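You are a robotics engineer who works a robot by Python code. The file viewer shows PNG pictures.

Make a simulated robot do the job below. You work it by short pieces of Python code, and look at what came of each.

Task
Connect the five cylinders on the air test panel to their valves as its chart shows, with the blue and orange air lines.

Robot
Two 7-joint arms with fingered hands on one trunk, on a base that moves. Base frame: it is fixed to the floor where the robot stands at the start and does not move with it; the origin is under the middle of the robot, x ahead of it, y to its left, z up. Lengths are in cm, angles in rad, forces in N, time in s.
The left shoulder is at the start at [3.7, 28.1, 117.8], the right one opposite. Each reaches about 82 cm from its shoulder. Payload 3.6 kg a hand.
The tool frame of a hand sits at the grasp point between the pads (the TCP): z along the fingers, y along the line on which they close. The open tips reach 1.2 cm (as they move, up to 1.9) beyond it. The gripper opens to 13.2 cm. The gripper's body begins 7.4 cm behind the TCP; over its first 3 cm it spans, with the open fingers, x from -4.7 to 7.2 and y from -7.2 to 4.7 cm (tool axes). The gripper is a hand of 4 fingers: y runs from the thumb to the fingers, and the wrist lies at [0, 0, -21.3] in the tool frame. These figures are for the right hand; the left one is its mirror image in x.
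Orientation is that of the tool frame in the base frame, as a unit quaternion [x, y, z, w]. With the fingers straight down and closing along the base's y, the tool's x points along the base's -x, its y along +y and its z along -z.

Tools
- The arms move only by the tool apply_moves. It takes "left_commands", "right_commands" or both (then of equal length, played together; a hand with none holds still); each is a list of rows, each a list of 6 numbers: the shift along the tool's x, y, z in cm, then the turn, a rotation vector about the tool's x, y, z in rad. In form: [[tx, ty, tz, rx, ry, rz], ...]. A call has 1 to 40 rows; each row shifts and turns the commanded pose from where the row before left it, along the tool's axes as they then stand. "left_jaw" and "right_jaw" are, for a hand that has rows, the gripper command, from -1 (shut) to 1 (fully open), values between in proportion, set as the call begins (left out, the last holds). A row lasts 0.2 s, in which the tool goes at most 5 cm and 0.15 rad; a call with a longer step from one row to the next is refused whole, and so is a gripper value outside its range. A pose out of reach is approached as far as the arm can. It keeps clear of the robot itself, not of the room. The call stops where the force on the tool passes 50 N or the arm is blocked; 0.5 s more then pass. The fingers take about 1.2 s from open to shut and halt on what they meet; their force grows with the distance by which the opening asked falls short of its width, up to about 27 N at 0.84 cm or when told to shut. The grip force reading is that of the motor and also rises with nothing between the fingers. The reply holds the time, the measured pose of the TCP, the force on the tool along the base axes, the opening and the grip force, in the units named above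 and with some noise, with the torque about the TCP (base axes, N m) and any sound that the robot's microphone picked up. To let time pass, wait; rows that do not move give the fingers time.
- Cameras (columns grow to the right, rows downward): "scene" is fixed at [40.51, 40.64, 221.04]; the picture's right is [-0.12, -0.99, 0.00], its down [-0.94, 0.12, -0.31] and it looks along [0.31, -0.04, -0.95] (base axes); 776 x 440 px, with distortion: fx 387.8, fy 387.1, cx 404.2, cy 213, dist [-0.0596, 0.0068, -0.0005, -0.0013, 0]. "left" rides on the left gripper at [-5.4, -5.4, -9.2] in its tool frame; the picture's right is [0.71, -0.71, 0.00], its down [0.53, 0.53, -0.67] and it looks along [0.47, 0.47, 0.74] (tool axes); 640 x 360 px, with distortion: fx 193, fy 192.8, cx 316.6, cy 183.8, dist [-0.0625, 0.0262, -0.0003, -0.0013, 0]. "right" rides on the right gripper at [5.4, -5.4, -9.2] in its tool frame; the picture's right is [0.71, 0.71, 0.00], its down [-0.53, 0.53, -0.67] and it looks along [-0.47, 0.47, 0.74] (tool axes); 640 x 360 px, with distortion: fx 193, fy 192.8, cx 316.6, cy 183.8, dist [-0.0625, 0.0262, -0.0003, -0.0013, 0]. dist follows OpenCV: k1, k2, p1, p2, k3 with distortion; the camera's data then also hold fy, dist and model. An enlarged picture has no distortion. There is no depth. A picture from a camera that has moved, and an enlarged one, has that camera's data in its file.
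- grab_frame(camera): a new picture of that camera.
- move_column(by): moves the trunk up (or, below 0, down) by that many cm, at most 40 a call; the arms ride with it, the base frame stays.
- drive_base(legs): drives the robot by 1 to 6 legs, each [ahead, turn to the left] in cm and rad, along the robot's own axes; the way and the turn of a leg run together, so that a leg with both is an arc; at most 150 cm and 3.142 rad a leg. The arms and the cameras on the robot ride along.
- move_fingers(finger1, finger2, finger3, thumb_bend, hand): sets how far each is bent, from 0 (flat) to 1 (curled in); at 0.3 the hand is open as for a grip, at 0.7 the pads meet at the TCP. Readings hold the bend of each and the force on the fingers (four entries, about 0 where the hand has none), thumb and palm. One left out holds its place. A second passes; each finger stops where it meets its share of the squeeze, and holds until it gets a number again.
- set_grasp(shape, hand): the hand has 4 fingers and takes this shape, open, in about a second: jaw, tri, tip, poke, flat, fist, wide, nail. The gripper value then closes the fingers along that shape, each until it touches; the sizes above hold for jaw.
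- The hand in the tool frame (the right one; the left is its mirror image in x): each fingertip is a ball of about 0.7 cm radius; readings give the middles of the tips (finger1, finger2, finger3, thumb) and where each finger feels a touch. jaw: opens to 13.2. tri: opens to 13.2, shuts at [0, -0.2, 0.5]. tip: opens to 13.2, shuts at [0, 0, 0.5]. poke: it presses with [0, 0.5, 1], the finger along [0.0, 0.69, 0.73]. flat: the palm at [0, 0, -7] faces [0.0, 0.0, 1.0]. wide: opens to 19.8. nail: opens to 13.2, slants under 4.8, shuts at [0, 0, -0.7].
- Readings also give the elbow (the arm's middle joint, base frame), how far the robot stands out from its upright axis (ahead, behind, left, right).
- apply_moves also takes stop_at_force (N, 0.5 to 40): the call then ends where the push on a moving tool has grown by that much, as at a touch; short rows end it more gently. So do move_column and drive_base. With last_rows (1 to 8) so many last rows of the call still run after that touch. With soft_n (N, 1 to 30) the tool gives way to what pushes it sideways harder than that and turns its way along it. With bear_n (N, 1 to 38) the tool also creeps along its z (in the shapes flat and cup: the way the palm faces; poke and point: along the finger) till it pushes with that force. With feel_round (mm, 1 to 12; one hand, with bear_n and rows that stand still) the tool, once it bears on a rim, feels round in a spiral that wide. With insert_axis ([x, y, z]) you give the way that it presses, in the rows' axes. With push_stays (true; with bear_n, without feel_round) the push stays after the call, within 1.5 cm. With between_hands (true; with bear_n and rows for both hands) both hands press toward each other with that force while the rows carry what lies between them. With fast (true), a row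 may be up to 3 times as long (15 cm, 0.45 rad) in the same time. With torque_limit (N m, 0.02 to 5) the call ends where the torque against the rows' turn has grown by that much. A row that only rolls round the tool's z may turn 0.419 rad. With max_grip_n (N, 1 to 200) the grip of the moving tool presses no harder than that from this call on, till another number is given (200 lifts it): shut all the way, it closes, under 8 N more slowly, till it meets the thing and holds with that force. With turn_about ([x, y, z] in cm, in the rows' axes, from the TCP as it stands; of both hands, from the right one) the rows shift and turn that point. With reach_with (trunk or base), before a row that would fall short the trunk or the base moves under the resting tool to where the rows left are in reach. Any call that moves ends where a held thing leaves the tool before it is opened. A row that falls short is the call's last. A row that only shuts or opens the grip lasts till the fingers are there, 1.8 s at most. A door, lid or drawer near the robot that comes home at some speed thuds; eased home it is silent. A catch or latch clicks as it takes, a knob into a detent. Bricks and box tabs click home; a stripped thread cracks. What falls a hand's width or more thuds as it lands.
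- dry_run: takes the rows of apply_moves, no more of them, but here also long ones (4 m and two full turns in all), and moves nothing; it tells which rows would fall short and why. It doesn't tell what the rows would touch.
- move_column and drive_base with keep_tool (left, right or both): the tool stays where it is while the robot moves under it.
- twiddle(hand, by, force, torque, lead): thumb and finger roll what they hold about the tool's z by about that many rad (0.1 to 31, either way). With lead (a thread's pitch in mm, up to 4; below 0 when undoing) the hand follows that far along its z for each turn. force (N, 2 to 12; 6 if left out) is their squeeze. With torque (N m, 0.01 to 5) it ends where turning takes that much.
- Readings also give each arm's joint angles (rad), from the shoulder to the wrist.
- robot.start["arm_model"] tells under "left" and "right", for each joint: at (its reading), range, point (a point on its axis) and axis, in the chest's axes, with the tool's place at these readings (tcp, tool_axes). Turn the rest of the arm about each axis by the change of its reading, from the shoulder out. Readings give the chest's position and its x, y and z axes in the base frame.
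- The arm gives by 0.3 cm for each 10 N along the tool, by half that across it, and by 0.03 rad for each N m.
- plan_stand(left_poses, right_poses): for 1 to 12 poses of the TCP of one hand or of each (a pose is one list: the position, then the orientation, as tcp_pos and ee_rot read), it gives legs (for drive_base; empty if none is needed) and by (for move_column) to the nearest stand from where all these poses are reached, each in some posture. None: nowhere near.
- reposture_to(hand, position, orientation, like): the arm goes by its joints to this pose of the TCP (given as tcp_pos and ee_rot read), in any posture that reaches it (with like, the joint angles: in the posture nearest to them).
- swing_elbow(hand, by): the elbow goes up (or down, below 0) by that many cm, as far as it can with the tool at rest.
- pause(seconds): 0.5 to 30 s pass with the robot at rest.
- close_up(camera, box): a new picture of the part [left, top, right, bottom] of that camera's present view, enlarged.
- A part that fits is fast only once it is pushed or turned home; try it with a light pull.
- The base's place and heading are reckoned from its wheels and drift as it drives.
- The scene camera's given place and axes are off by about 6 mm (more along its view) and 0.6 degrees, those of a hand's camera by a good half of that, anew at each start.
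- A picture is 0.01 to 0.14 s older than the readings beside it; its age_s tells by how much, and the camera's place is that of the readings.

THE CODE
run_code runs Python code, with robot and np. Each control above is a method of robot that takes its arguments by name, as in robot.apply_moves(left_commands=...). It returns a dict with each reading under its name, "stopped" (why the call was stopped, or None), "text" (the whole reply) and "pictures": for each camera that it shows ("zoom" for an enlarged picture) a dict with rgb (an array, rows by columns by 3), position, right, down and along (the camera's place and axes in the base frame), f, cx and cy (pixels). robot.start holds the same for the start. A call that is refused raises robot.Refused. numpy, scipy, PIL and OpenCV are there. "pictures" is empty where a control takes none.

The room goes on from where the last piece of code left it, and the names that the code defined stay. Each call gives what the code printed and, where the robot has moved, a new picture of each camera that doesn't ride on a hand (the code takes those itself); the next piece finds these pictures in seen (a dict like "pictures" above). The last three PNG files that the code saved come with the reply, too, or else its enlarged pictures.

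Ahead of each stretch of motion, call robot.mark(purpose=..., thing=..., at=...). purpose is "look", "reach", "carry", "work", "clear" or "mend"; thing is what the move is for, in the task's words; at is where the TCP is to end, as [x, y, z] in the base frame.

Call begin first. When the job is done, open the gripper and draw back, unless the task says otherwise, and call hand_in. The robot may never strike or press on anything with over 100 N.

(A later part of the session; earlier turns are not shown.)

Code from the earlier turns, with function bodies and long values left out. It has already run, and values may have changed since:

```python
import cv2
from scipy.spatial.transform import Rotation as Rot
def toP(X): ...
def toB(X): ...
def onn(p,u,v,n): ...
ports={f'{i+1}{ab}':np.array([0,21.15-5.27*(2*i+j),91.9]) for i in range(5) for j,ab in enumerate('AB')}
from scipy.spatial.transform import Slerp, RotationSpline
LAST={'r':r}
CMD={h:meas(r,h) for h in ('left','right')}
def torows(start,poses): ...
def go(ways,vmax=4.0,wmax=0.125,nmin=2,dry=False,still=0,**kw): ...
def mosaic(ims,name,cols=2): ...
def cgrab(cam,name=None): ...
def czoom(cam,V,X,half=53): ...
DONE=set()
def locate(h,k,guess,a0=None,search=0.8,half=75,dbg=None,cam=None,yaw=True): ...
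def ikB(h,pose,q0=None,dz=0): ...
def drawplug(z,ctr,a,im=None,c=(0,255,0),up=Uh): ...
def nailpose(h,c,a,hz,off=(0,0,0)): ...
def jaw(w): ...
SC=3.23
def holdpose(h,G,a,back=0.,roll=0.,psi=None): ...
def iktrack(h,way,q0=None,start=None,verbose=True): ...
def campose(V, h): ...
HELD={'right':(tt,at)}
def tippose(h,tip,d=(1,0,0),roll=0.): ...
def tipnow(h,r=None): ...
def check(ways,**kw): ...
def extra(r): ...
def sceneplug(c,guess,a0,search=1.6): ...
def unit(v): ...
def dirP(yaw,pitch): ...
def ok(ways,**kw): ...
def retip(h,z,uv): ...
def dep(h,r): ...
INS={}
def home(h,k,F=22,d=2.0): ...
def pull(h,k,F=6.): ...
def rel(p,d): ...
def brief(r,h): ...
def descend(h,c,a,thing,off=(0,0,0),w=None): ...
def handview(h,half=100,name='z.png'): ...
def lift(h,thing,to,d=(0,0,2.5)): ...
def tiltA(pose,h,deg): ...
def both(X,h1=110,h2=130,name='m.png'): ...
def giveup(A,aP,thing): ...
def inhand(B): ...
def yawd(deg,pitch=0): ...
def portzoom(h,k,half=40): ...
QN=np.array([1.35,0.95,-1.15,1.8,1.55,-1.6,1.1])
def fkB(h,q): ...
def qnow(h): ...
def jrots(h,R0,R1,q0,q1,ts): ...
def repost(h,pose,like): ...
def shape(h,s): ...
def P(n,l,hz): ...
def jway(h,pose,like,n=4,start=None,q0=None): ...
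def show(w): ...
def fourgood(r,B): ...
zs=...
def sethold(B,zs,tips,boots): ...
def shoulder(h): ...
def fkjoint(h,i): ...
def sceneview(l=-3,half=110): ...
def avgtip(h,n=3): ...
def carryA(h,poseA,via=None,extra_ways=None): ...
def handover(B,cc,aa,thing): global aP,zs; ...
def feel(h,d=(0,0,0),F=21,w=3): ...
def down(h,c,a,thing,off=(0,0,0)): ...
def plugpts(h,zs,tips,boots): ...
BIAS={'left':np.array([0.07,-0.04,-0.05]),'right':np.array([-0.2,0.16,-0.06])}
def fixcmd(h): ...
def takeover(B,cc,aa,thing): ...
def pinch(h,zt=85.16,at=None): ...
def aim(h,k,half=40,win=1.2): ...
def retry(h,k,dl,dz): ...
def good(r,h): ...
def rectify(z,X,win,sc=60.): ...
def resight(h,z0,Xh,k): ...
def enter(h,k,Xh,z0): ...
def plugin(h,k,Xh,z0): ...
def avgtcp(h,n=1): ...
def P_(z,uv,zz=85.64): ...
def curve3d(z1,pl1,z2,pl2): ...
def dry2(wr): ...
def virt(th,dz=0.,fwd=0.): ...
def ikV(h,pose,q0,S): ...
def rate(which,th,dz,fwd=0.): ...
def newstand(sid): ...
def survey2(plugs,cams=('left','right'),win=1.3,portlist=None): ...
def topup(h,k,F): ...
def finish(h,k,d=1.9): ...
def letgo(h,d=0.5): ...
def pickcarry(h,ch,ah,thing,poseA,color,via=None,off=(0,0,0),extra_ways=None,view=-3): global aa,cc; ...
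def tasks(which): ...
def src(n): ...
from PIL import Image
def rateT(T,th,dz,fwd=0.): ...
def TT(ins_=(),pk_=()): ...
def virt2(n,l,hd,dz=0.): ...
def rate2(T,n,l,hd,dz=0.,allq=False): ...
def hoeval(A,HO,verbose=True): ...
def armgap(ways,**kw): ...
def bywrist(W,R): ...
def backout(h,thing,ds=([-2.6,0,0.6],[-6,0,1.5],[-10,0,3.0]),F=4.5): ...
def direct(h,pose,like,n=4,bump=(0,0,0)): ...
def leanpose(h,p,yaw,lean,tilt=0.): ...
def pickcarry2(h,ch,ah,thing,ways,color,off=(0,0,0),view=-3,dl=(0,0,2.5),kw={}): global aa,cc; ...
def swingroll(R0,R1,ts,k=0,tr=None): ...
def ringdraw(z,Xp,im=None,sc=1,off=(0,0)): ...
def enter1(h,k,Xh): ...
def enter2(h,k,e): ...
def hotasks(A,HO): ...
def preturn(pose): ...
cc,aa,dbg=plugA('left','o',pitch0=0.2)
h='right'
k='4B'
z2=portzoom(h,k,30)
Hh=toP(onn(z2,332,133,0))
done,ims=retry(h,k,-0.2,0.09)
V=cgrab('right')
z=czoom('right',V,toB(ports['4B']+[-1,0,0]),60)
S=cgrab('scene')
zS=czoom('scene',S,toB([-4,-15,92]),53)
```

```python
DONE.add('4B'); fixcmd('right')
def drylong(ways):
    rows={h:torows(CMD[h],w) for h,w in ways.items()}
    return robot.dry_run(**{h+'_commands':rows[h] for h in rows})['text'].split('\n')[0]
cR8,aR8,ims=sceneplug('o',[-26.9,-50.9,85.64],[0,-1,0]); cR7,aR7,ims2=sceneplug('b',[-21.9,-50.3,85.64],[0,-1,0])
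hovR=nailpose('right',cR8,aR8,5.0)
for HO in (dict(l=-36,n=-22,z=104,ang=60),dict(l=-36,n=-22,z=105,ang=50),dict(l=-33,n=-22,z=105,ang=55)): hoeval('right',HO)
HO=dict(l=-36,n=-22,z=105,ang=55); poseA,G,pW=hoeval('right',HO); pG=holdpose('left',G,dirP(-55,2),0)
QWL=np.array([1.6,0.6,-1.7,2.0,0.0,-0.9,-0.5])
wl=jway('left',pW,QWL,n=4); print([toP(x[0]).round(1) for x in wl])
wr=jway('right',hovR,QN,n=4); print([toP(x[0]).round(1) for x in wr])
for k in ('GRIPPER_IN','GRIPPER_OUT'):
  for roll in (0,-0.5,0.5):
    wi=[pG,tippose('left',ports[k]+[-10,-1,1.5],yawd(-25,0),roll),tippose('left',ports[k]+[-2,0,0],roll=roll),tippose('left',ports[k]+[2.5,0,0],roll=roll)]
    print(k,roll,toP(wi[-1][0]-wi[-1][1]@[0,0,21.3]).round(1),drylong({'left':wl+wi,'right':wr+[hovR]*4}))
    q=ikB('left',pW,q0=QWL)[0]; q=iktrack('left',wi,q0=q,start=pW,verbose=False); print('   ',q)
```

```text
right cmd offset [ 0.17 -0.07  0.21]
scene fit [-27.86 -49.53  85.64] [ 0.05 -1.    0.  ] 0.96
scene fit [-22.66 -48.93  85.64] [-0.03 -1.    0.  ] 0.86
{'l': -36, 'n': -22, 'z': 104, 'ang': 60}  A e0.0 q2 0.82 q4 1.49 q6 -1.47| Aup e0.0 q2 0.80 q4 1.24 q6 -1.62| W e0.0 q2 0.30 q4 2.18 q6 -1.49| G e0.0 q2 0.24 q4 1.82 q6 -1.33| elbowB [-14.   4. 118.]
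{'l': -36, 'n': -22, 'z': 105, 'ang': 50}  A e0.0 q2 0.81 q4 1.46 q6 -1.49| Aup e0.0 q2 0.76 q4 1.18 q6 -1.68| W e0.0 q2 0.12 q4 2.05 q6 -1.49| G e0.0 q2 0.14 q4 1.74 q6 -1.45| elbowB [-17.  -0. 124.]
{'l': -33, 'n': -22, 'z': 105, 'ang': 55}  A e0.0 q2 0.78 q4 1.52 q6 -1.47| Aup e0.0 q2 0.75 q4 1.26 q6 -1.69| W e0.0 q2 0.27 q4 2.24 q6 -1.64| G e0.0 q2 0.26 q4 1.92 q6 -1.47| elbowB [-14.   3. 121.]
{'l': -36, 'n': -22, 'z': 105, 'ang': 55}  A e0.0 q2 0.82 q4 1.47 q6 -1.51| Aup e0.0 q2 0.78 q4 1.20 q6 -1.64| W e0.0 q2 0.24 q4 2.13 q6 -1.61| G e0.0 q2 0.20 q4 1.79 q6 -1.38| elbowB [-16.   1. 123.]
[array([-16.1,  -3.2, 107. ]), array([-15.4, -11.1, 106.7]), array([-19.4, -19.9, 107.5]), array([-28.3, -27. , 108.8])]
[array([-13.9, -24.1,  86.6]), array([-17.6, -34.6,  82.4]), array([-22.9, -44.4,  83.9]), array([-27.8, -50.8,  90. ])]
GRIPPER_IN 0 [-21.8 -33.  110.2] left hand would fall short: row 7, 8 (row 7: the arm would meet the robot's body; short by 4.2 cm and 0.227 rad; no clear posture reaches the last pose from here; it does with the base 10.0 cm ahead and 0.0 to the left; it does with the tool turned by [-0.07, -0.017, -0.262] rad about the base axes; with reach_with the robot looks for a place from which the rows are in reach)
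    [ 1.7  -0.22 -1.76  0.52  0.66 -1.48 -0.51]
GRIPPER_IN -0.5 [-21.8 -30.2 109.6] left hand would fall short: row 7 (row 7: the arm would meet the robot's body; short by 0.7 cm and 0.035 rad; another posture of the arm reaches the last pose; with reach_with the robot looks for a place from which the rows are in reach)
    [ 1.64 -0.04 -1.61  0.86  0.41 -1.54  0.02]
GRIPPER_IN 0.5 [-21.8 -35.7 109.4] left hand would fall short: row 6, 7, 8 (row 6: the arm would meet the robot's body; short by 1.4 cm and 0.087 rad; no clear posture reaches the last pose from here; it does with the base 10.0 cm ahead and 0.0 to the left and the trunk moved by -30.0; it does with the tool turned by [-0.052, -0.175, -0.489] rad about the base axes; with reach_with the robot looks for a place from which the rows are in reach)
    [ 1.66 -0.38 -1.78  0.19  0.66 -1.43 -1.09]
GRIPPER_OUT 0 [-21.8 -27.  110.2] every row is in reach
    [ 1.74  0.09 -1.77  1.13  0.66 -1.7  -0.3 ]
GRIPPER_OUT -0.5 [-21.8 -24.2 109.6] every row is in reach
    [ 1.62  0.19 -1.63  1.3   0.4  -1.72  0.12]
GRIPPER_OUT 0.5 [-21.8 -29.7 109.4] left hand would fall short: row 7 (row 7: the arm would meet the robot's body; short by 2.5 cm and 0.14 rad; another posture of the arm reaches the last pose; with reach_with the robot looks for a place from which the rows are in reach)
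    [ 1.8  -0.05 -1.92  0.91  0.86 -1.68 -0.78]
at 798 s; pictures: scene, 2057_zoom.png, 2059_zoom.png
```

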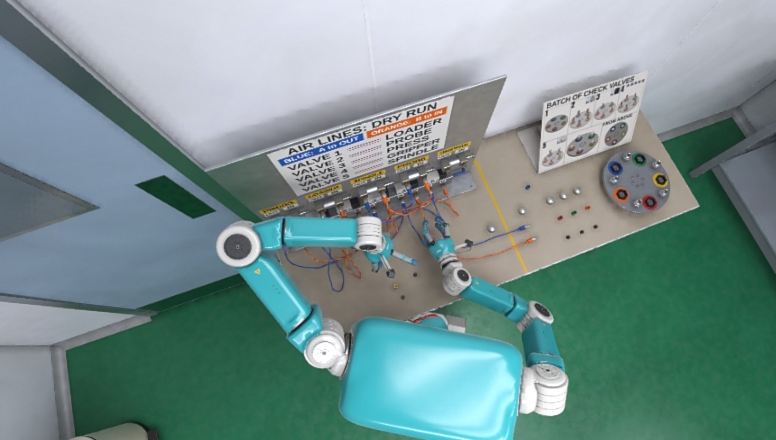

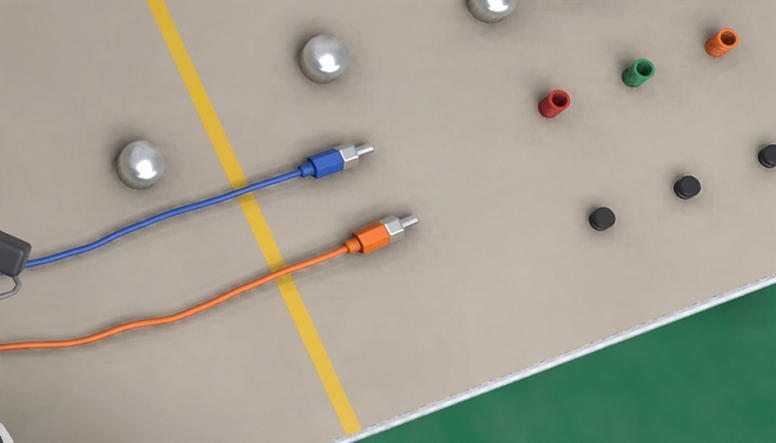

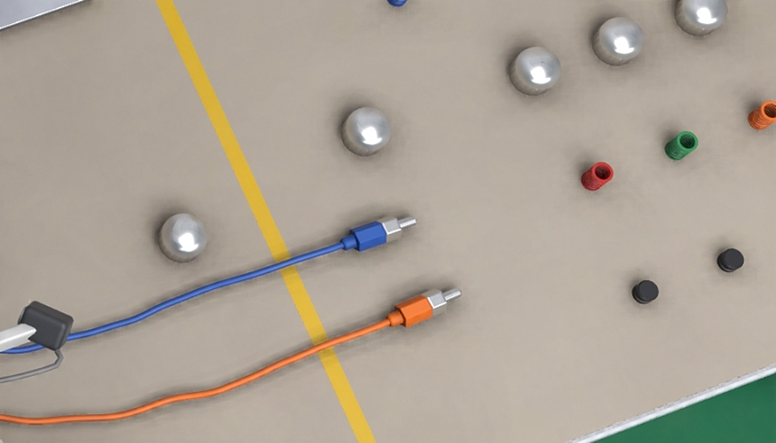

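```python
Rs,res_=swingroll(CMD['right'][1],hovR[1],[0.2,0.5,0.8,1],0); print(res_,toP(CMD['right'][0]-CMD['right'][1]@[0,0,21.3]))
wr=[bywrist(W,R) for W,R in zip(([-35,-22,110],[-33.5,-33,114.5],[-30.5,-44,114]),Rs)]+[hovR]
print([toP(x[0]).round(1) for x in wr],check({'right':wr})); iktrack('right',wr)
HO=dict(l=-36,n=-22,z=105,ang=55); poseA,G,pW=hoeval('right',HO); pG=holdpose('left',G,dirP(-55,2),0)
Rs,res_=swingroll(CMD['left'][1],pW[1],[0.2,0.5,0.8,1],0); W1=toP(pW[0]-pW[1]@[0,0,21.3]); W0=toP(CMD['left'][0]-CMD['left'][1]@[0,0,21.3]); print(res_,W0,W1)
wl=[bywrist(W0+(W1-W0)*t+[0,-b,1.5*b/3],R) for (t,b),R in zip(((0.15,1),(0.45,3),(0.78,2)),Rs)]+[pW]
ways={'left':wl,'right':wr}; print([toP(x[0]).round(1) for x in wl],check(ways),armgap(ways)); q=iktrack('left',wl)
k='GRIPPER_IN'
for roll in (-0.65,-0.8):
    wi=[pG,tippose('left',ports[k]+[-10,-1,1.5],yawd(-28,0),roll*0.6),tippose('left',ports[k]+[-2,0,0],roll=roll),tippose('left',ports[k]+[2.5,0,0],roll=roll)]
    print(k,roll,drylong({'left':wl+wi,'right':wr+[hovR]*4})); iktrack('left',wi,q0=q,start=pW)
```

```text
2.2965421204733167 [-33.5  -16.54 101.48]
[array([-16.5, -22.3,  99.4]), array([-20.5, -33.2,  97.6]), array([-25. , -44.1,  93.4]), array([-27.8, -50.8,  90. ])] every row is in reach
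right err 0.00 min|q6| 1.12 [ 0.59  0.26 -0.74  2.16  0.09 -1.4  -1.3 ] elbow [-53.53 -37.21  93.77]
right err 0.00 min|q6| 1.46 [ 0.57  0.2  -0.29  2.09  0.42 -1.82 -1.03] elbow [-53.25 -36.64  93.64]
right err 0.01 min|q6| 1.87 [ 0.66  0.4  -0.18  1.79  0.65 -2.01 -0.49] elbow [-54.08 -42.71  97.23]
right err 0.00 min|q6| 2.01 [ 0.75  0.56 -0.29  1.49  0.77 -2.01 -0.13] elbow [-54.55 -46.59 100.99]
{'l': -36, 'n': -22, 'z': 105, 'ang': 55}  A e0.0 q2 0.82 q4 1.47 q6 -1.51| Aup e0.0 q2 0.78 q4 1.20 q6 -1.64| W e0.0 q2 0.24 q4 2.13 q6 -1.61| G e0.0 q2 0.20 q4 1.79 q6 -1.38| elbowB [-16.   1. 123.]
2.7620350229815895 [-17.94   4.54 130.1 ] [-39.77 -10.62 116.13]
[array([-19.9,  -5. , 108.2]), array([-21.9, -16.6, 108.2]), array([-25.4, -24.3, 108.5]), array([-28.3, -27. , 108.8])] every row is in reach [14.  13.1 12.1 11.4 11.  10.7 10.3 10.   9.8  9.6  9.6  9.8 10.1 10.3 10.5 10.9 11.3 11.7 12.1 12.8 13.2 13.6 14.2 15.1 15.9 16.4]
left err 0.00 min|q6| 1.07 [ 1.97  1.13 -1.57  2.34  1.74 -1.07  0.96] elbow [-10.47  27.28 135.29]
left err 0.00 min|q6| 1.03 [ 2.03  0.78 -1.62  2.27  1.2  -1.03  0.67] elbow [-11.62  16.15 136.17]
left err 0.00 min|q6| 1.06 [ 2.2   0.42 -1.78  2.19  0.77 -1.17  0.39] elbow [-18.3    6.09 138.2 ]
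left err 0.00 min|q6| 1.21 [ 2.38  0.15 -1.89  2.12  0.66 -1.32  0.17] elbow [-26.52   0.52 139.34]
GRIPPER_IN -0.65 every row is in reach
left err 0.00 min|q6| 1.12 [ 2.24  0.07 -2.01  1.78  0.57 -1.12  0.08] elbow [-24.91  -1.63 134.73]
left err 0.00 min|q6| 1.18 [ 2.07  0.1  -1.99  1.62  0.67 -1.39  0.39] elbow [-21.29  -1.25 130.83]
left err 0.01 min|q6| 1.43 [ 1.87 -0.09 -1.96  1.01  0.81 -1.52  0.43] elbow [-23.06  -4.15 122.86]
left err 0.00 min|q6| 1.42 [ 1.83 -0.06 -2.    0.92  0.79 -1.42  0.38] elbow [-21.82  -3.5  121.98]
GRIPPER_IN -0.8 every row is in reach
left err 0.00 min|q6| 1.12 [ 2.24  0.07 -2.01  1.78  0.57 -1.12  0.08] elbow [-24.91  -1.63 134.73]
left err 0.00 min|q6| 1.18 [ 2.05  0.12 -1.98  1.64  0.61 -1.41  0.46] elbow [-20.46  -0.85 130.35]
left err 0.00 min|q6| 1.45 [ 1.84 -0.07 -1.93  1.06  0.73 -1.54  0.59] elbow [-22.2   -3.69 122.46]
left err 0.00 min|q6| 1.43 [ 1.81 -0.03 -1.96  0.96  0.7  -1.43  0.54] elbow [-20.98  -2.99 121.72]
at 798 s; pictures: scene
```

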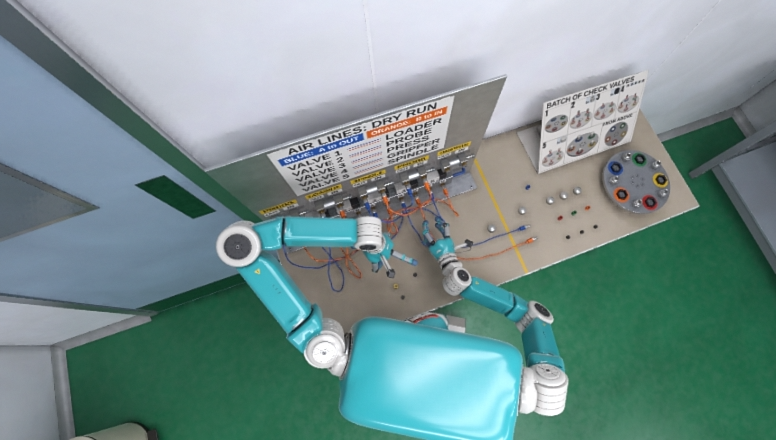

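```python
q=iktrack('right',wr[:2],verbose=False)
w2=jway('right',hovR,QN,n=6,start=wr[1],q0=q); print([toP(x[0]).round(1) for x in w2],ikB('right',hovR,q0=QN)[0])
zmin=min(toP(x[0])[2] for x in w2)
if zmin>88.8:
    robot.mark(purpose='reach',thing='orange air line (free plug, for GRIPPER IN)',at=[float(x) for x in hovR[0]])
    shape('left','jaw')
    sr=Slerp([0,1],Rot.from_matrix([CMD['right'][1],wr[0][1]])); sr2=Slerp([0,1],Rot.from_matrix([wr[0][1],wr[1][1]]))
    wr4=[wr[0],((wr[0][0]*0.6+wr[1][0]*0.4),sr2(0.4).as_matrix()),((wr[0][0]*0.2+wr[1][0]*0.8),sr2(0.8).as_matrix()),wr[1]]
    wl=[bywrist(W0+(W1-W0)*t+[0,-b,1.5*b/3],R) for (t,b),R in zip(((0.15,0.5),(0.45,1),(0.78,0.5)),Rs)]
    wl=[wl[0],wl[1],wl[2],rel(pW,[-1,6,1])]
    ways={'left':wl,'right':wr4}; print(check(ways),armgap(ways))
```

```text
[array([-19.3, -30.9,  96. ]), array([-19.6, -31. ,  93.3]), array([-20.8, -33.5,  90.8]), array([-22.7, -38.2,  89.1]), array([-25.1, -44.1,  88.8]), array([-27.8, -50.8,  90. ])] [ 1.25  1.02 -1.33  1.51  1.54 -1.35  0.15]
left TCP [-19.77   2.21 108.76] F [ 0.19 -0.55  0.2 ] ff [0.1, 0.0, 0.1, 0.1, 0.0, 0.0] tips [0.08 7.07 0.58] [-0.05 -7.24  0.61] side -7.3 6.99 [] 
left hand would fall short: row 25, 26 (row 25: the arm would meet the robot's body; short by 0.9 cm and 0.087 rad; the last pose is in reach with the trunk moved by -5.0 cm; with reach_with the robot looks for a place from which the rows are in reach) [14.1 13.5 12.7 12.1 11.6 11.  10.3  9.4  8.5  7.6  6.7  5.9  5.2  4.5  3.7  2.8  2.1  1.6  1.4  1.6  2.2  2.9  3.6  4.5  5.   5.4]
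at 799 s; pictures: scene
```

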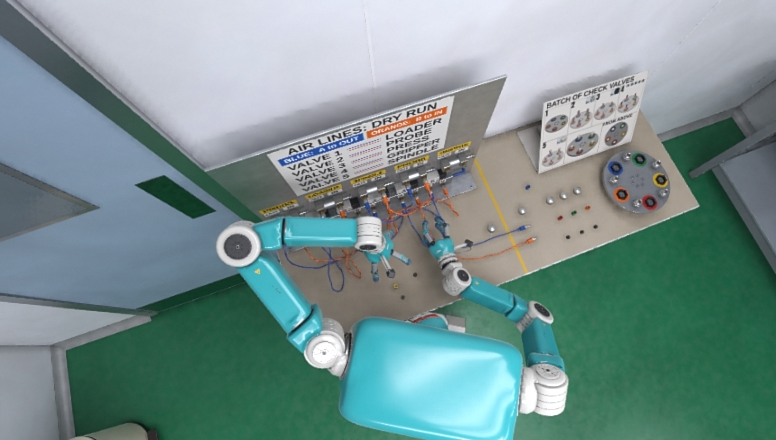

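```python
Rr,res_=swingroll(CMD['right'][1],hovR[1],[0.2,0.5,0.8],0)
wr3=[bywrist(W,R) for W,R in zip(([-35,-22,110],[-34,-34,115],[-33,-46,115.5]),Rr)]
wl3=[bywrist(W0+(W1-W0)*t+[0,-b,0.5*b],R) for (t,b),R in zip(((0.1,0.3),(0.3,1),(0.5,1.5)),swingroll(CMD['left'][1],pW[1],[0.15,0.35,0.55],0)[0])]
ways={'left':wl3,'right':wr3}; print(check(ways),armgap(ways),[toP(x[0]).round(1) for x in wr3],toP(wl3[-1][0]))
q=iktrack('right',wr3); w2=jway('right',hovR,QN,n=6,start=wr3[-1],q0=q); print([toP(x[0]).round(1) for x in w2])
```

```text
every row is in reach [14.1 13.4 12.9 12.8 13.  13.2 13.6 14.2 14.9 15.8 16.7 17.6 18.3 19.  19.9 20.9 21.9 22.9 23.3] [array([-16.5, -22.3,  99.4]), array([-21. , -34.2,  98.1]), array([-27.5, -46.1,  94.9])] [-22.32 -16.56 107.54]
right err 0.00 min|q6| 1.12 [ 0.59  0.26 -0.74  2.16  0.09 -1.4  -1.3 ] elbow [-53.53 -37.2   93.77]
right err 0.00 min|q6| 1.46 [ 0.57  0.23 -0.26  2.1   0.45 -1.83 -1.04] elbow [-53.5  -37.32  93.86]
right err 0.01 min|q6| 1.89 [ 0.64  0.53 -0.17  1.85  0.78 -2.01 -0.45] elbow [-56.47 -45.47  98.53]
[array([-25.2, -44. ,  94.8]), array([-24.1, -42.8,  93.9]), array([-24.1, -43. ,  92.6]), array([-24.8, -44.4,  91.4]), array([-26.1, -47.1,  90.4]), array([-27.8, -50.8,  90. ])]
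at 799 s; pictures: scene
```

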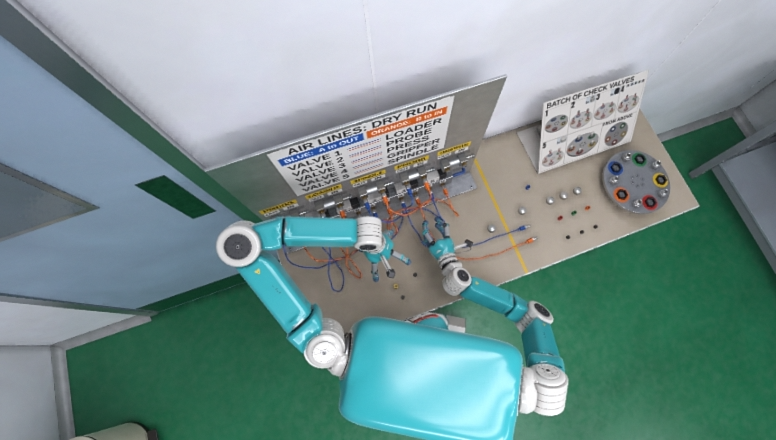

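```python
robot.mark(purpose='reach',thing='orange air line (free plug, for GRIPPER IN)',at=[float(x) for x in hovR[0]])
r=go(ways,left_jaw=jaw(4.8)); brief(r,'right'); brief(r,'left'); print(extra(r),qnow('right'),qnow('left'))
w2=jway('right',hovR,QN,n=6); zmin=min(toP(x[0])[2] for x in w2); print([toP(x[0]).round(1) for x in w2])
if not r['stopped'] and zmin>89.3:
    r=repost('right',hovR,QN); shape('right','nail')
    dbg=[]; res=locate('right',8,cR8,a0=aR8,search=1.5,dbg=dbg); print(res,cR8)
    d2=[]; res7=locate('right',7,cR7,a0=aR7,search=1.5,dbg=d2); print(res7,cR7)
    mosaic([dbg[0],d2[0],cgrab('right')['rgb'],sceneview(-35,100)],'m.png')
```

```text
right TCP [-27.65 -45.95  95.05] F [-0.36 -0.23 -0.9 ] ff [0.0, 0.0, 0.0, 0.0, 0.0, 0.1] tips [0.03 2.62 0.57] [-0.07 -2.64  0.63] side 2.63 -2.55 [] 
left TCP [-22.34 -16.56 107.39] F [-0.64  0.34 -0.5 ] ff [0.1, 0.1, 0.1, 0.0, 0.0, 0.0] tips [0.06 3.07 0.48] [ 0.03 -3.04  0.45] side -3.06 3.08 [] 
[] [ 0.64  0.53 -0.18  1.87  0.79 -2.01 -0.43] [ 2.02  0.76 -1.64  2.32  1.07 -1.07  0.64]
[array([-25.2, -44. ,  94.7]), array([-24.2, -42.8,  93.8]), array([-24.2, -43. ,  92.5]), array([-24.9, -44.4,  91.3]), array([-26.2, -47.1,  90.3]), array([-27.8, -50.8,  90. ])]
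right reposture err 0.13 [ 1.22  1.02 -1.29  1.51  1.52 -1.39  0.15] elbow [-55.87 -53.54 116.93] None
right TCP [-27.89 -50.86  89.88] F [0.3  0.45 0.7 ] ff [0.0, 0.1, 0.1, 0.0, 0.0, 0.0] tips [-0.02  7.08  0.53] [-0.06 -7.07  0.52] side 8.78 -8.94 [] 
(array([-27.71, -49.76,  85.64]), array([ 0.04, -1.  ,  0.  ]), 0.96) [-27.86 -49.53  85.64]
(array([-22.4 , -49.19,  85.64]), array([-0., -1.,  0.]), 0.91) [-22.66 -48.93  85.64]
at 807 s; pictures: scene, m.png
```

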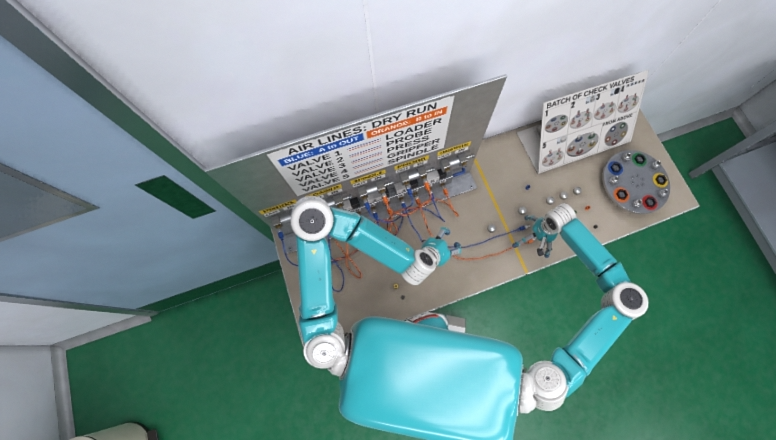

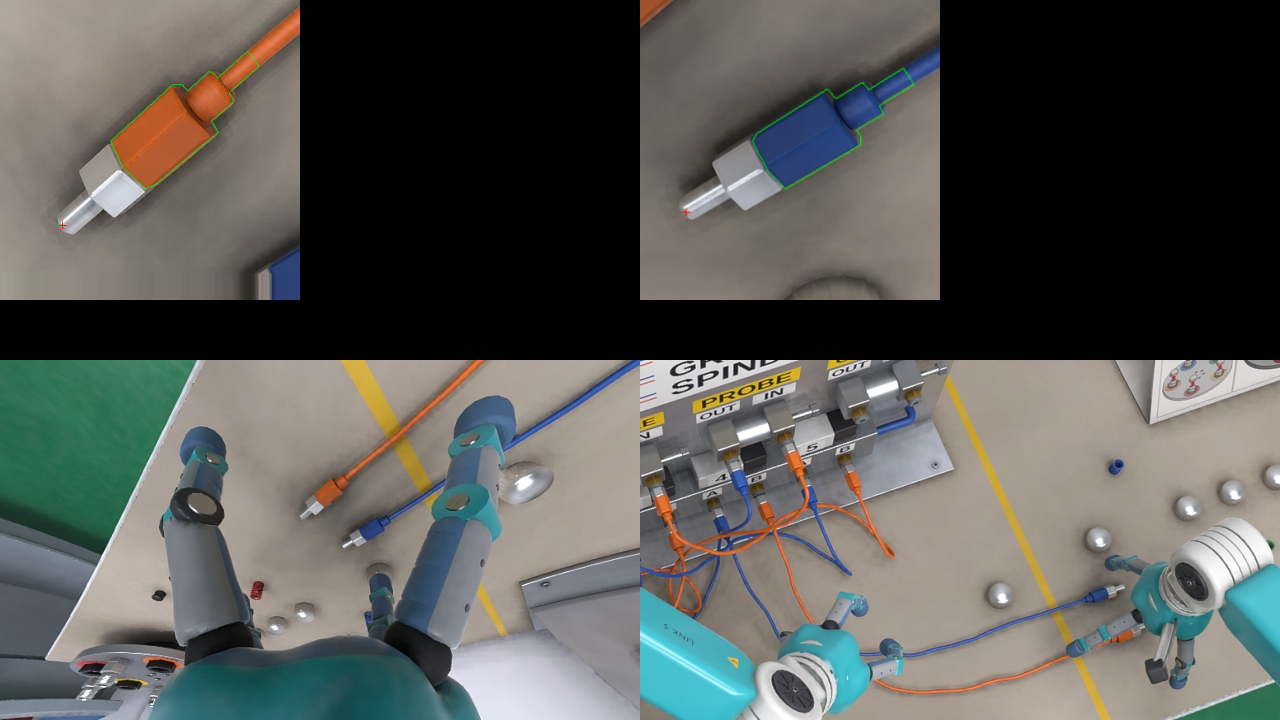

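```python
ch,ah,_=res
r=go({'right':[nailpose('right',ch,ah,2.7)]},vmax=0.45,right_jaw=jaw(2.3)); brief(r,'right')
dbg=[]; res2=locate('right',8,ch,a0=ah,dbg=dbg); print(res2)
wA=[leanpose('right',[-27.5,-49.5,94],-87,0,2),leanpose('right',[-25.5,-43,102],-74,0,6),poseA]
RB,res_=swingroll(CMD['left'][1],pW[1],[0.35,0.75,1],0); Wa=toP(CMD['left'][0]-CMD['left'][1]@[0,0,21.3]); print(res_)
wB=[bywrist(Wa+(W1-Wa)*t+[0,-b,0.3*b],R) for (t,b),R in zip(((0.3,1),(0.72,1)),RB)]+[pW]
ways={'right':wA,'left':wB}; print(check(ways,vmax=3.0),armgap(ways,vmax=3.0),[toP(x[0]).round(1) for x in wB]); iktrack('left',wB); iktrack('right',wA)
mosaic([dbg[0],cgrab('right')['rgb']],'m.png')
```

```text
right TCP [-27.52 -50.99  87.53] F [-0.51 -1.43  0.5 ] ff [0.1, 0.0, 0.0, 0.0, 0.1, 0.0] tips [ 0.01  1.92 -0.59] [-0.02 -2.19 -0.67] side 9.59 -9.57 [] 
(array([-27.74, -49.81,  85.64]), array([ 0.04, -1.  ,  0.  ]), 0.98)
1.2429157603417147
every row is in reach [26.4 25.4 24.1 22.8 21.4 19.4 16.8 14.3 11.9  9.8  7.8  6.6  6.2] [array([-23.6, -21.4, 108.3]), array([-26.2, -25.6, 108.7]), array([-28.3, -27. , 108.8])]
left err 0.00 min|q6| 1.09 [ 2.11  0.57 -1.72  2.25  0.85 -1.13  0.47] elbow [-14.67  10.01 137.05]
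left err 0.00 min|q6| 1.16 [ 2.25  0.32 -1.82  2.16  0.69 -1.24  0.27] elbow [-20.79   3.81 138.49]
left err 0.00 min|q6| 1.28 [ 2.35  0.16 -1.88  2.12  0.66 -1.34  0.15] elbow [-25.9    0.55 138.95]
right err 0.00 min|q6| 1.38 [ 1.27  1.04 -1.25  1.54  1.58 -1.45  0.17] elbow [-56.03 -53.68 118.55]
right err 0.00 min|q6| 1.49 [ 1.42  0.97 -1.18  1.57  1.73 -1.61  0.08] elbow [-52.9  -52.36 121.68]
right err 0.00 min|q6| 1.64 [ 1.52  0.77 -1.17  1.47  1.78 -1.7  -0.12] elbow [-47.17 -48.77 122.76]
at 809 s; pictures: scene, m.png
```

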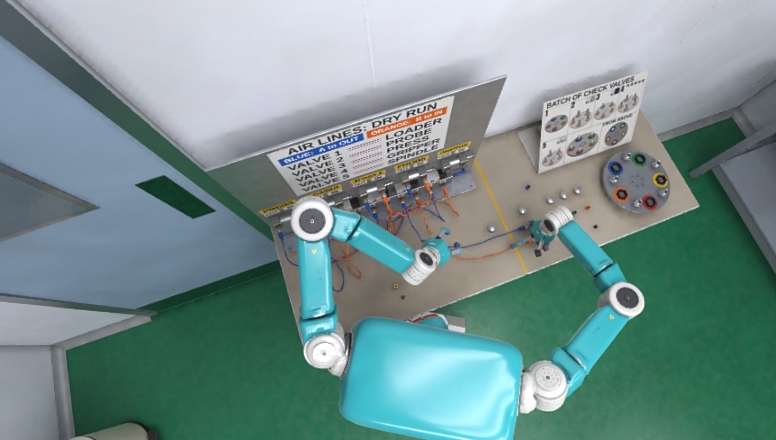

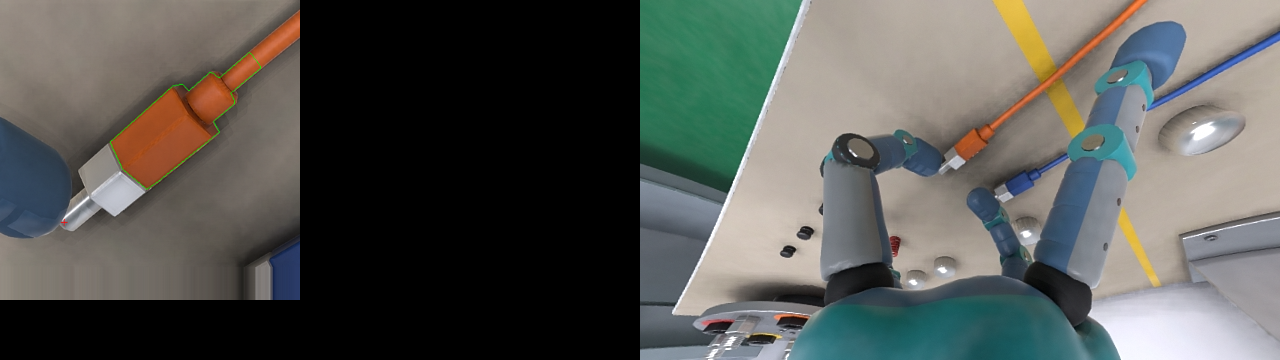

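```python
ch,ah,_=res2
done=pickcarry2('right',ch,ah,'orange air line (free plug, for GRIPPER IN)',ways,'o',view=-32,kw=dict(left_jaw=jaw(4.8))); print(done,qnow('left'),qnow('right'))
```

```text
right TCP [-27.77 -51.12  85.3 ] F [-0.49  0.1   0.  ] ff [0.0, 0.1, 0.1, 0.0, 0.0, 0.0] tips [ 0.01  1.83 -0.61] [-0.01 -1.81 -0.69] side 9.4 -9.38 [] 
tcp [-27.67 -51.11  85.28] move [-0.01  0.02 -0.12]
right TCP [-27.7  -51.11  85.36] F [-0.45 -0.21  3.7 ] ff [0.1, 4.2, 1.7, 0.0, 4.0, 0.0] tips [ 0.02  1.05 -0.71] [ 0.1  -1.1  -0.67] side 9.16 -8.51 [] 
[None, [-0.09, 0.59, -0.44], [-8.52, 0.0, 0.41], [-0.04, -0.72, -0.38]]
right TCP [-27.82 -51.12  87.6 ] F [-0.12 -0.08 -0.3 ] ff [0.0, 4.5, 0.0, 0.0, 4.1, 0.1] tips [ 0.02  1.05 -0.71] [ 0.1  -1.1  -0.67] side 8.45 -8.19 [] 
[None, [0.01, 0.57, -0.26], None, [-0.04, -0.67, -0.46]]
right TCP [-22.09 -35.99 105.05] F [0.28 0.35 0.2 ] ff [0.0, 4.7, 0.1, 0.0, 4.5, 0.0] tips [ 0.02  1.05 -0.71] [ 0.1  -1.1  -0.67] side 8.2 -8.19 [] 
[]
A-held: centre [-23.01 -35.05 105.29] yaw/pitch [-54.44  -1.28] q 5.58 shift [0.08 0.01] pinch at s=1.61
True [ 2.15  0.21 -1.76  2.13  0.59 -1.47 -0.04] [ 1.53  0.78 -1.18  1.47  1.78 -1.7  -0.12]
at 817 s; pictures: scene, m.png
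```

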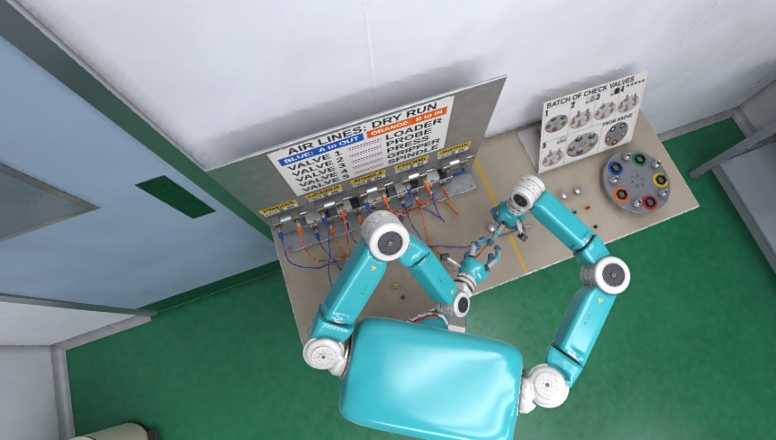

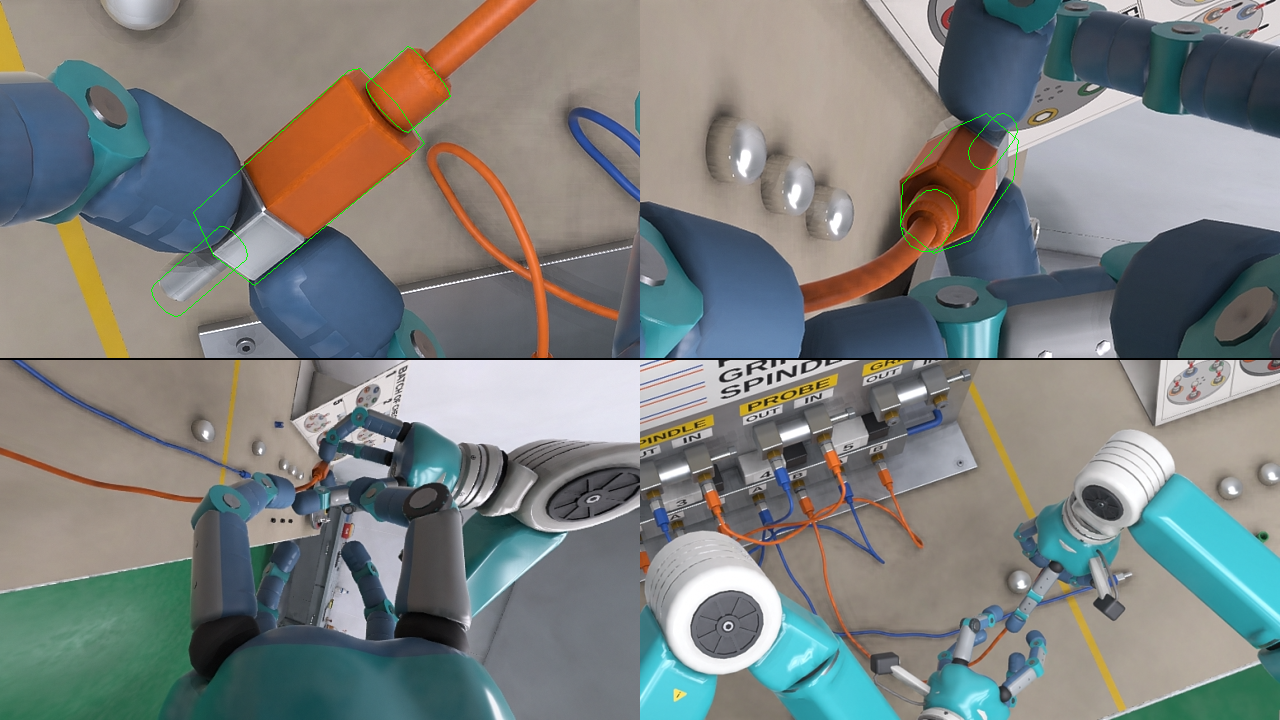

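```python
print(handover('left',cc,aa,'orange air line (plug for GRIPPER IN)')); r=LAST['r']; print(qnow('left'),qnow('right'),toP(np.array(r['left_elbow'])))
```

```text
pre-grasp error [ 0.03 -0.07 -0.18]
left TCP [-23.63 -34.36 105.45] F [ 0.73  0.05 -0.5 ] ff [0.0, 0.1, 0.0, 0.1, 0.1, 0.0] tips [-0.07  2.06  0.42] [ 0.08 -2.33  0.49] side -2.16 2.09 [] 
right TCP [-22.1  -35.99 105.04] F [-0.19 -0.88  0.2 ] ff [0.1, 4.7, 0.0, 0.0, 4.7, 0.0] tips [ 0.02  1.05 -0.71] [ 0.1  -1.1  -0.67] side 8.2 -8.19 [] 
left TCP [-23.4  -34.4  105.38] F [ 1.4  -1.12  0.7 ] ff [13.8, 13.8, 14.8, 0.0, 16.4, 0.0] tips [0.09 1.07 0.4 ] [ 0.01 -1.16  0.45] side -1.12 0.96 [] 
right TCP [-22.01 -35.9  104.98] F [-1.05  0.33 -1.3 ] ff [0.1, 3.8, 0.0, 0.1, 4.4, 0.1] tips [-0.03  1.09 -0.65] [ 0.1  -1.1  -0.67] side 8.2 -8.19 [] 
[[-1.12, 0.02, 0.42], [0.09, 1.07, 0.4], [0.96, 0.03, 0.54], [0.01, -1.16, 0.45]]
left TCP [-23.54 -34.26 105.52] F [0.82 0.03 0.4 ] ff [13.7, 14.6, 15.0, 0.0, 17.0, 0.0] tips [0.09 1.07 0.4 ] [ 0.06 -0.98  0.55] side -1.12 0.96 [] 
right TCP [-19.66 -39.14 112.13] F [0.31 0.04 0.2 ] ff [0.0, 0.0, 0.0, 0.0, 0.0, 0.1] tips [-0.02  2.05 -0.73] [-0.03 -1.98 -0.64] side 9.19 -9.02 [] 
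True
[ 2.03  0.15 -1.81  1.78  0.57 -1.23 -0.21] [ 1.65  0.73 -1.14  1.2   1.81 -1.84 -0.28] [-19.81  -0.19 130.85]
at 824 s; pictures: scene, m.png
```

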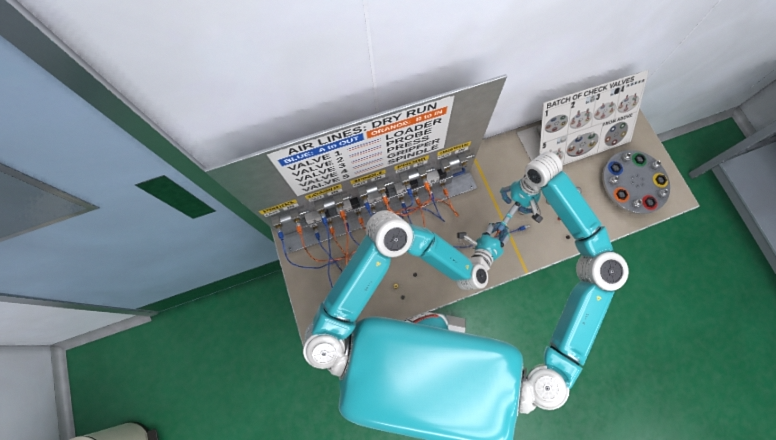

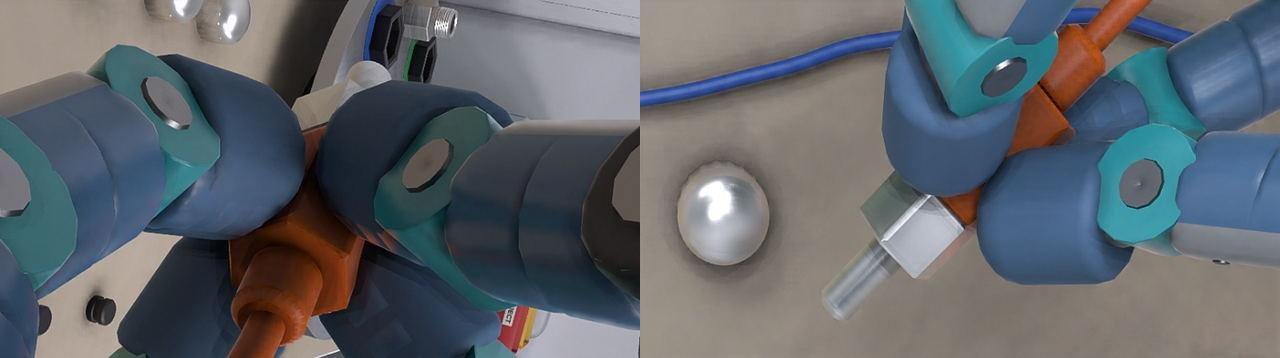

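```python
h='left'; k='GRIPPER_IN'; ROLL=-0.8
ims=sethold(h,zs,[(368,84),(196,305)],[(266,319),(450,42)])
wl=[tippose(h,[-19,-36.8,104.8],yawd(-51,-3),-0.05),tippose(h,[-14.5,-35.3,105.2],yawd(-41,-1),-0.3),tippose(h,[-8,-33.5,105.5],yawd(-22,0),-0.62),tippose(h,ports[k]+[-2,0,0],roll=ROLL)]
hov7=nailpose('right',res7[0],res7[1],5.0,off=(-0.3,0,0)); sr=Slerp([0,1],Rot.from_matrix([CMD['right'][1],hov7[1]]))
wr=[(toB(p),sr(t).as_matrix()) for p,t in (([-19,-44.5,113.5],0.05),([-20.5,-50,108],0.35),([-22.3,-51,97],0.8))]+[hov7]
ways={'left':wl,'right':wr}; print(check(ways,vmax=3.0),armgap(ways,vmax=3.0))
print(check({'left':wl+[tippose(h,ports[k]+[2.5,0,0],roll=ROLL)],'right':wr+[hov7]},vmax=3.0)); iktrack(h,wl); iktrack('right',wr)
mosaic(ims,'m.png')
```

```text
tip [-21.25 -37.28 104.89] yaw/pitch [-53.45  -7.51] tool tip [ 0.57 -0.61  3.6 ] a [ 0.18 -0.2   0.96] shift [ 0.09 -0.08 -0.1 ] res 0.9
every row is in reach [ 6.4  8.5 10.4 11.7 12.8 13.4 13.2 13.2 13.3 13.  12.6 12.  11.  10.5]
every row is in reach
left err 0.00 min|q6| 1.29 [ 1.98  0.16 -1.85  1.78  0.45 -1.29 -0.1 ] elbow [-18.7   -0.03 129.42]
left err 0.00 min|q6| 1.32 [ 1.88  0.21 -1.81  1.76  0.38 -1.39  0.1 ] elbow [-16.42   1.27 127.06]
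left err 0.00 min|q6| 1.43 [ 1.76  0.19 -1.74  1.58  0.36 -1.55  0.35] elbow [-15.73   1.22 123.28]
left err 0.00 min|q6| 1.59 [ 1.67 -0.   -1.69  1.11  0.41 -1.64  0.44] elbow [-19.4   -1.98 118.85]
right err 0.01 min|q6| 1.86 [ 1.68  0.72 -1.16  0.99  1.77 -1.88 -0.45] elbow [-45.45 -46.57 127.31]
right err 0.00 min|q6| 1.77 [ 1.56  0.82 -1.19  1.05  1.71 -1.77 -0.36] elbow [-48.05 -49.3  124.64]
right err 0.00 min|q6| 1.53 [ 1.37  0.88 -1.24  1.25  1.6  -1.53 -0.02] elbow [-51.01 -51.53 119.56]
right err 0.00 min|q6| 1.40 [ 1.27  0.85 -1.29  1.28  1.51 -1.4   0.14] elbow [-51.23 -51.38 116.21]
at 824 s; pictures: scene, m.png
```

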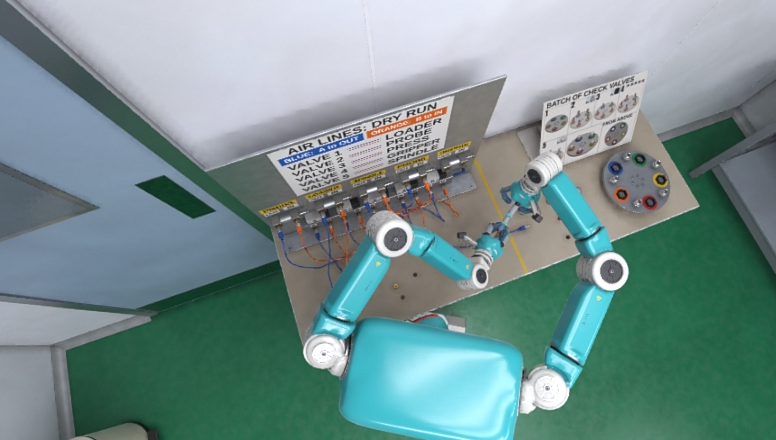

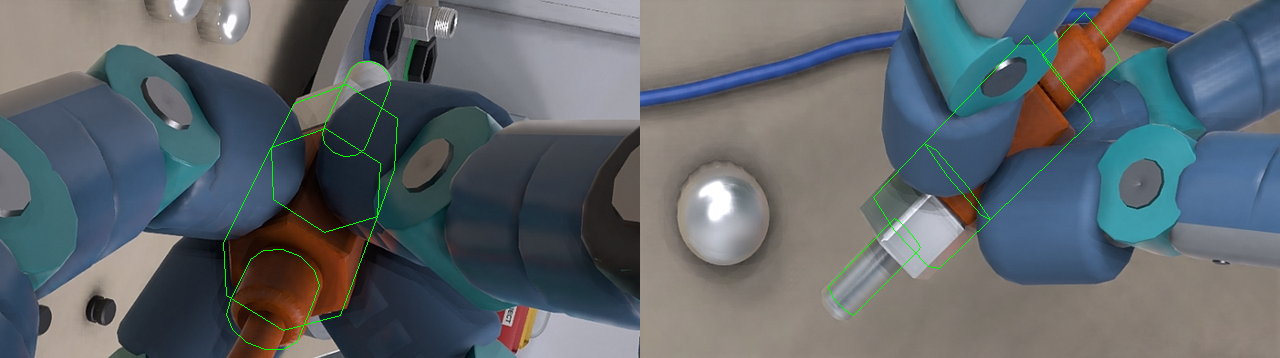

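```python
robot.mark(purpose='carry',thing='orange air line to GRIPPER IN',at=[float(x) for x in tippose(h,ports[k]+[1.3,0,0],roll=ROLL)[0]])
r=go(ways,vmax=2.8,right_jaw=jaw(2.3)); brief(r,h); brief(r,'right'); print(extra(r),qnow(h),toP(np.array(r['left_elbow'])))
Xh,Tp,z,im,d=aim(h,k); print(Xh-ports[k],Tp)
mosaic([z['rgb'],im,cgrab(h)['rgb'],sceneview(-30,90)],'m.png')
```

```text
left TCP [ -5.79 -32.36 104.28] F [ 0.47 -0.2   0.1 ] ff [12.7, 15.0, 14.8, 0.0, 18.7, 0.0] tips [0.09 1.07 0.4 ] [-0.04 -0.97  0.43] side -1.12 0.96 [] 
right TCP [-22.68 -50.6   89.92] F [ 0.38 -0.59  0.4 ] ff [0.0, 0.0, 0.1, 0.0, 0.0, 0.0] tips [ 0.01  1.77 -0.67] [ 0.02 -1.8  -0.61] side 9.59 -9.61 [] 
[] [ 1.66  0.   -1.67  1.11  0.39 -1.65  0.43] [-19.32  -1.54 118.62]
hole - nominal [0.   0.13 0.17] sd [0. 0. 0.] score 0.98 tip - hole [-1.93  0.07 -0.34] model tip px [291. 222.]
[0.   0.13 0.17] [ -1.9  -32.53 104.38]
at 827 s; pictures: scene, m.png
```

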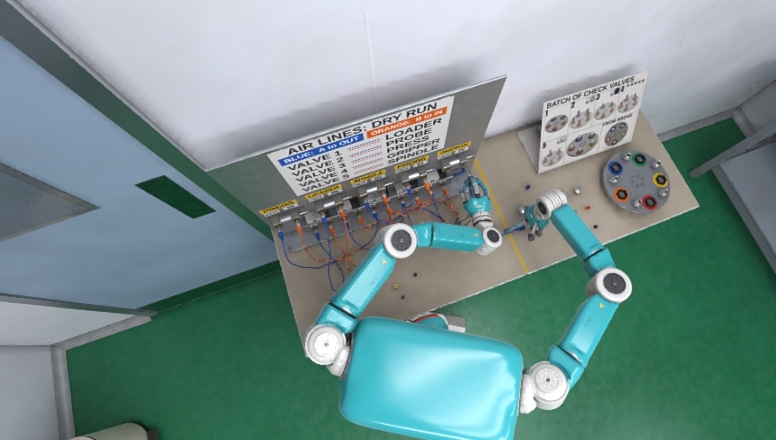

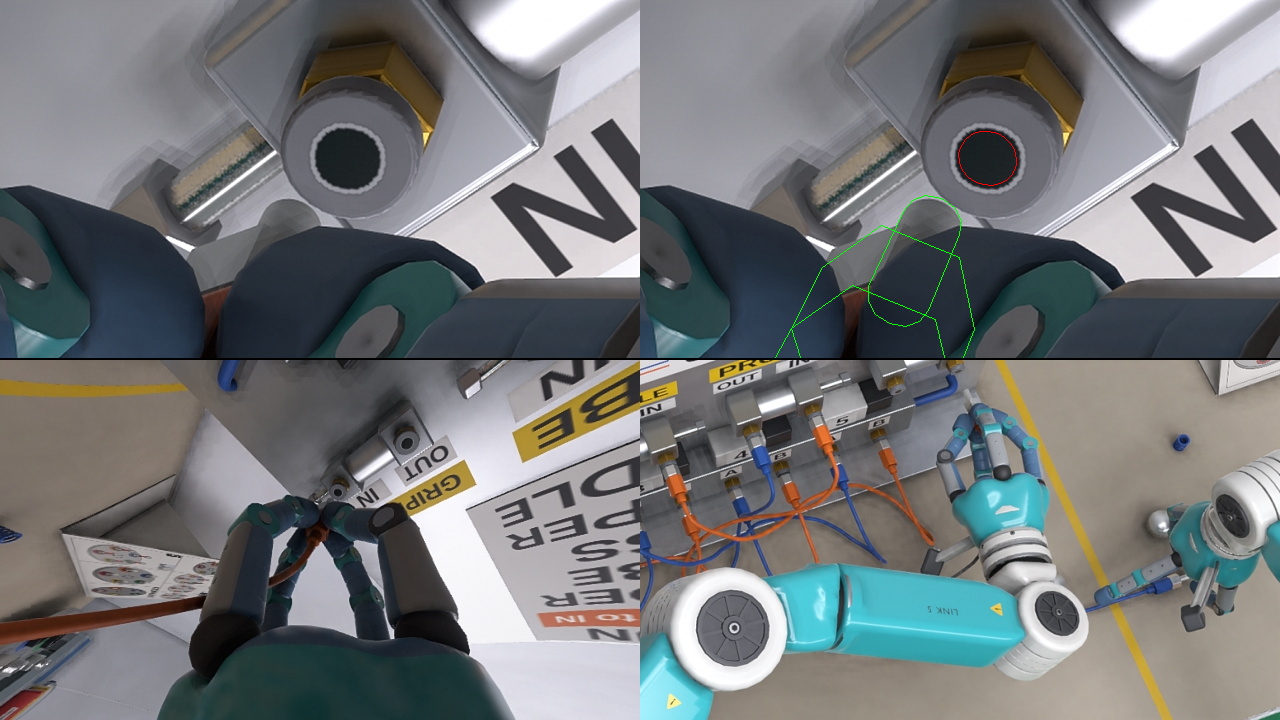

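```python
B0=BIAS['left'].copy(); BIAS['left']=np.array([0.07,-0.03,0.02])
retip(h,z,(290,226)); z0=z; T=enter1(h,k,Xh)
d,s,tip,z1=resight(h,z0,Xh,k); print(d,s,tip,Xh)
im=ringdraw(z1,Xh); p,R=campose(z1,h); tt,at=HELD[h]; im=drawplug(z1,p+R@(tt-at*SC),R@at,im=im)
Image.fromarray(cv2.resize(np.clip(np.hstack([z1['rgb'][:,140:520],im[:,140:520]]).astype(float)*1.2,0,255).astype(np.uint8),None,fx=2,fy=2,interpolation=cv2.INTER_CUBIC)).save('m.png')
```

```text
tip moved by [-0.02 -0.03  0.02]
tip-mouth [-0.86 -0.07 -0.16] F [-0.29 -0.86 -0.7 ] stop None []
[ 0.   -0.22 -0.12] 0.8339663743972778 [ -0.67 -32.65 104.55] [  0.03 -32.59 104.72]
at 829 s; pictures: scene, m.png
```

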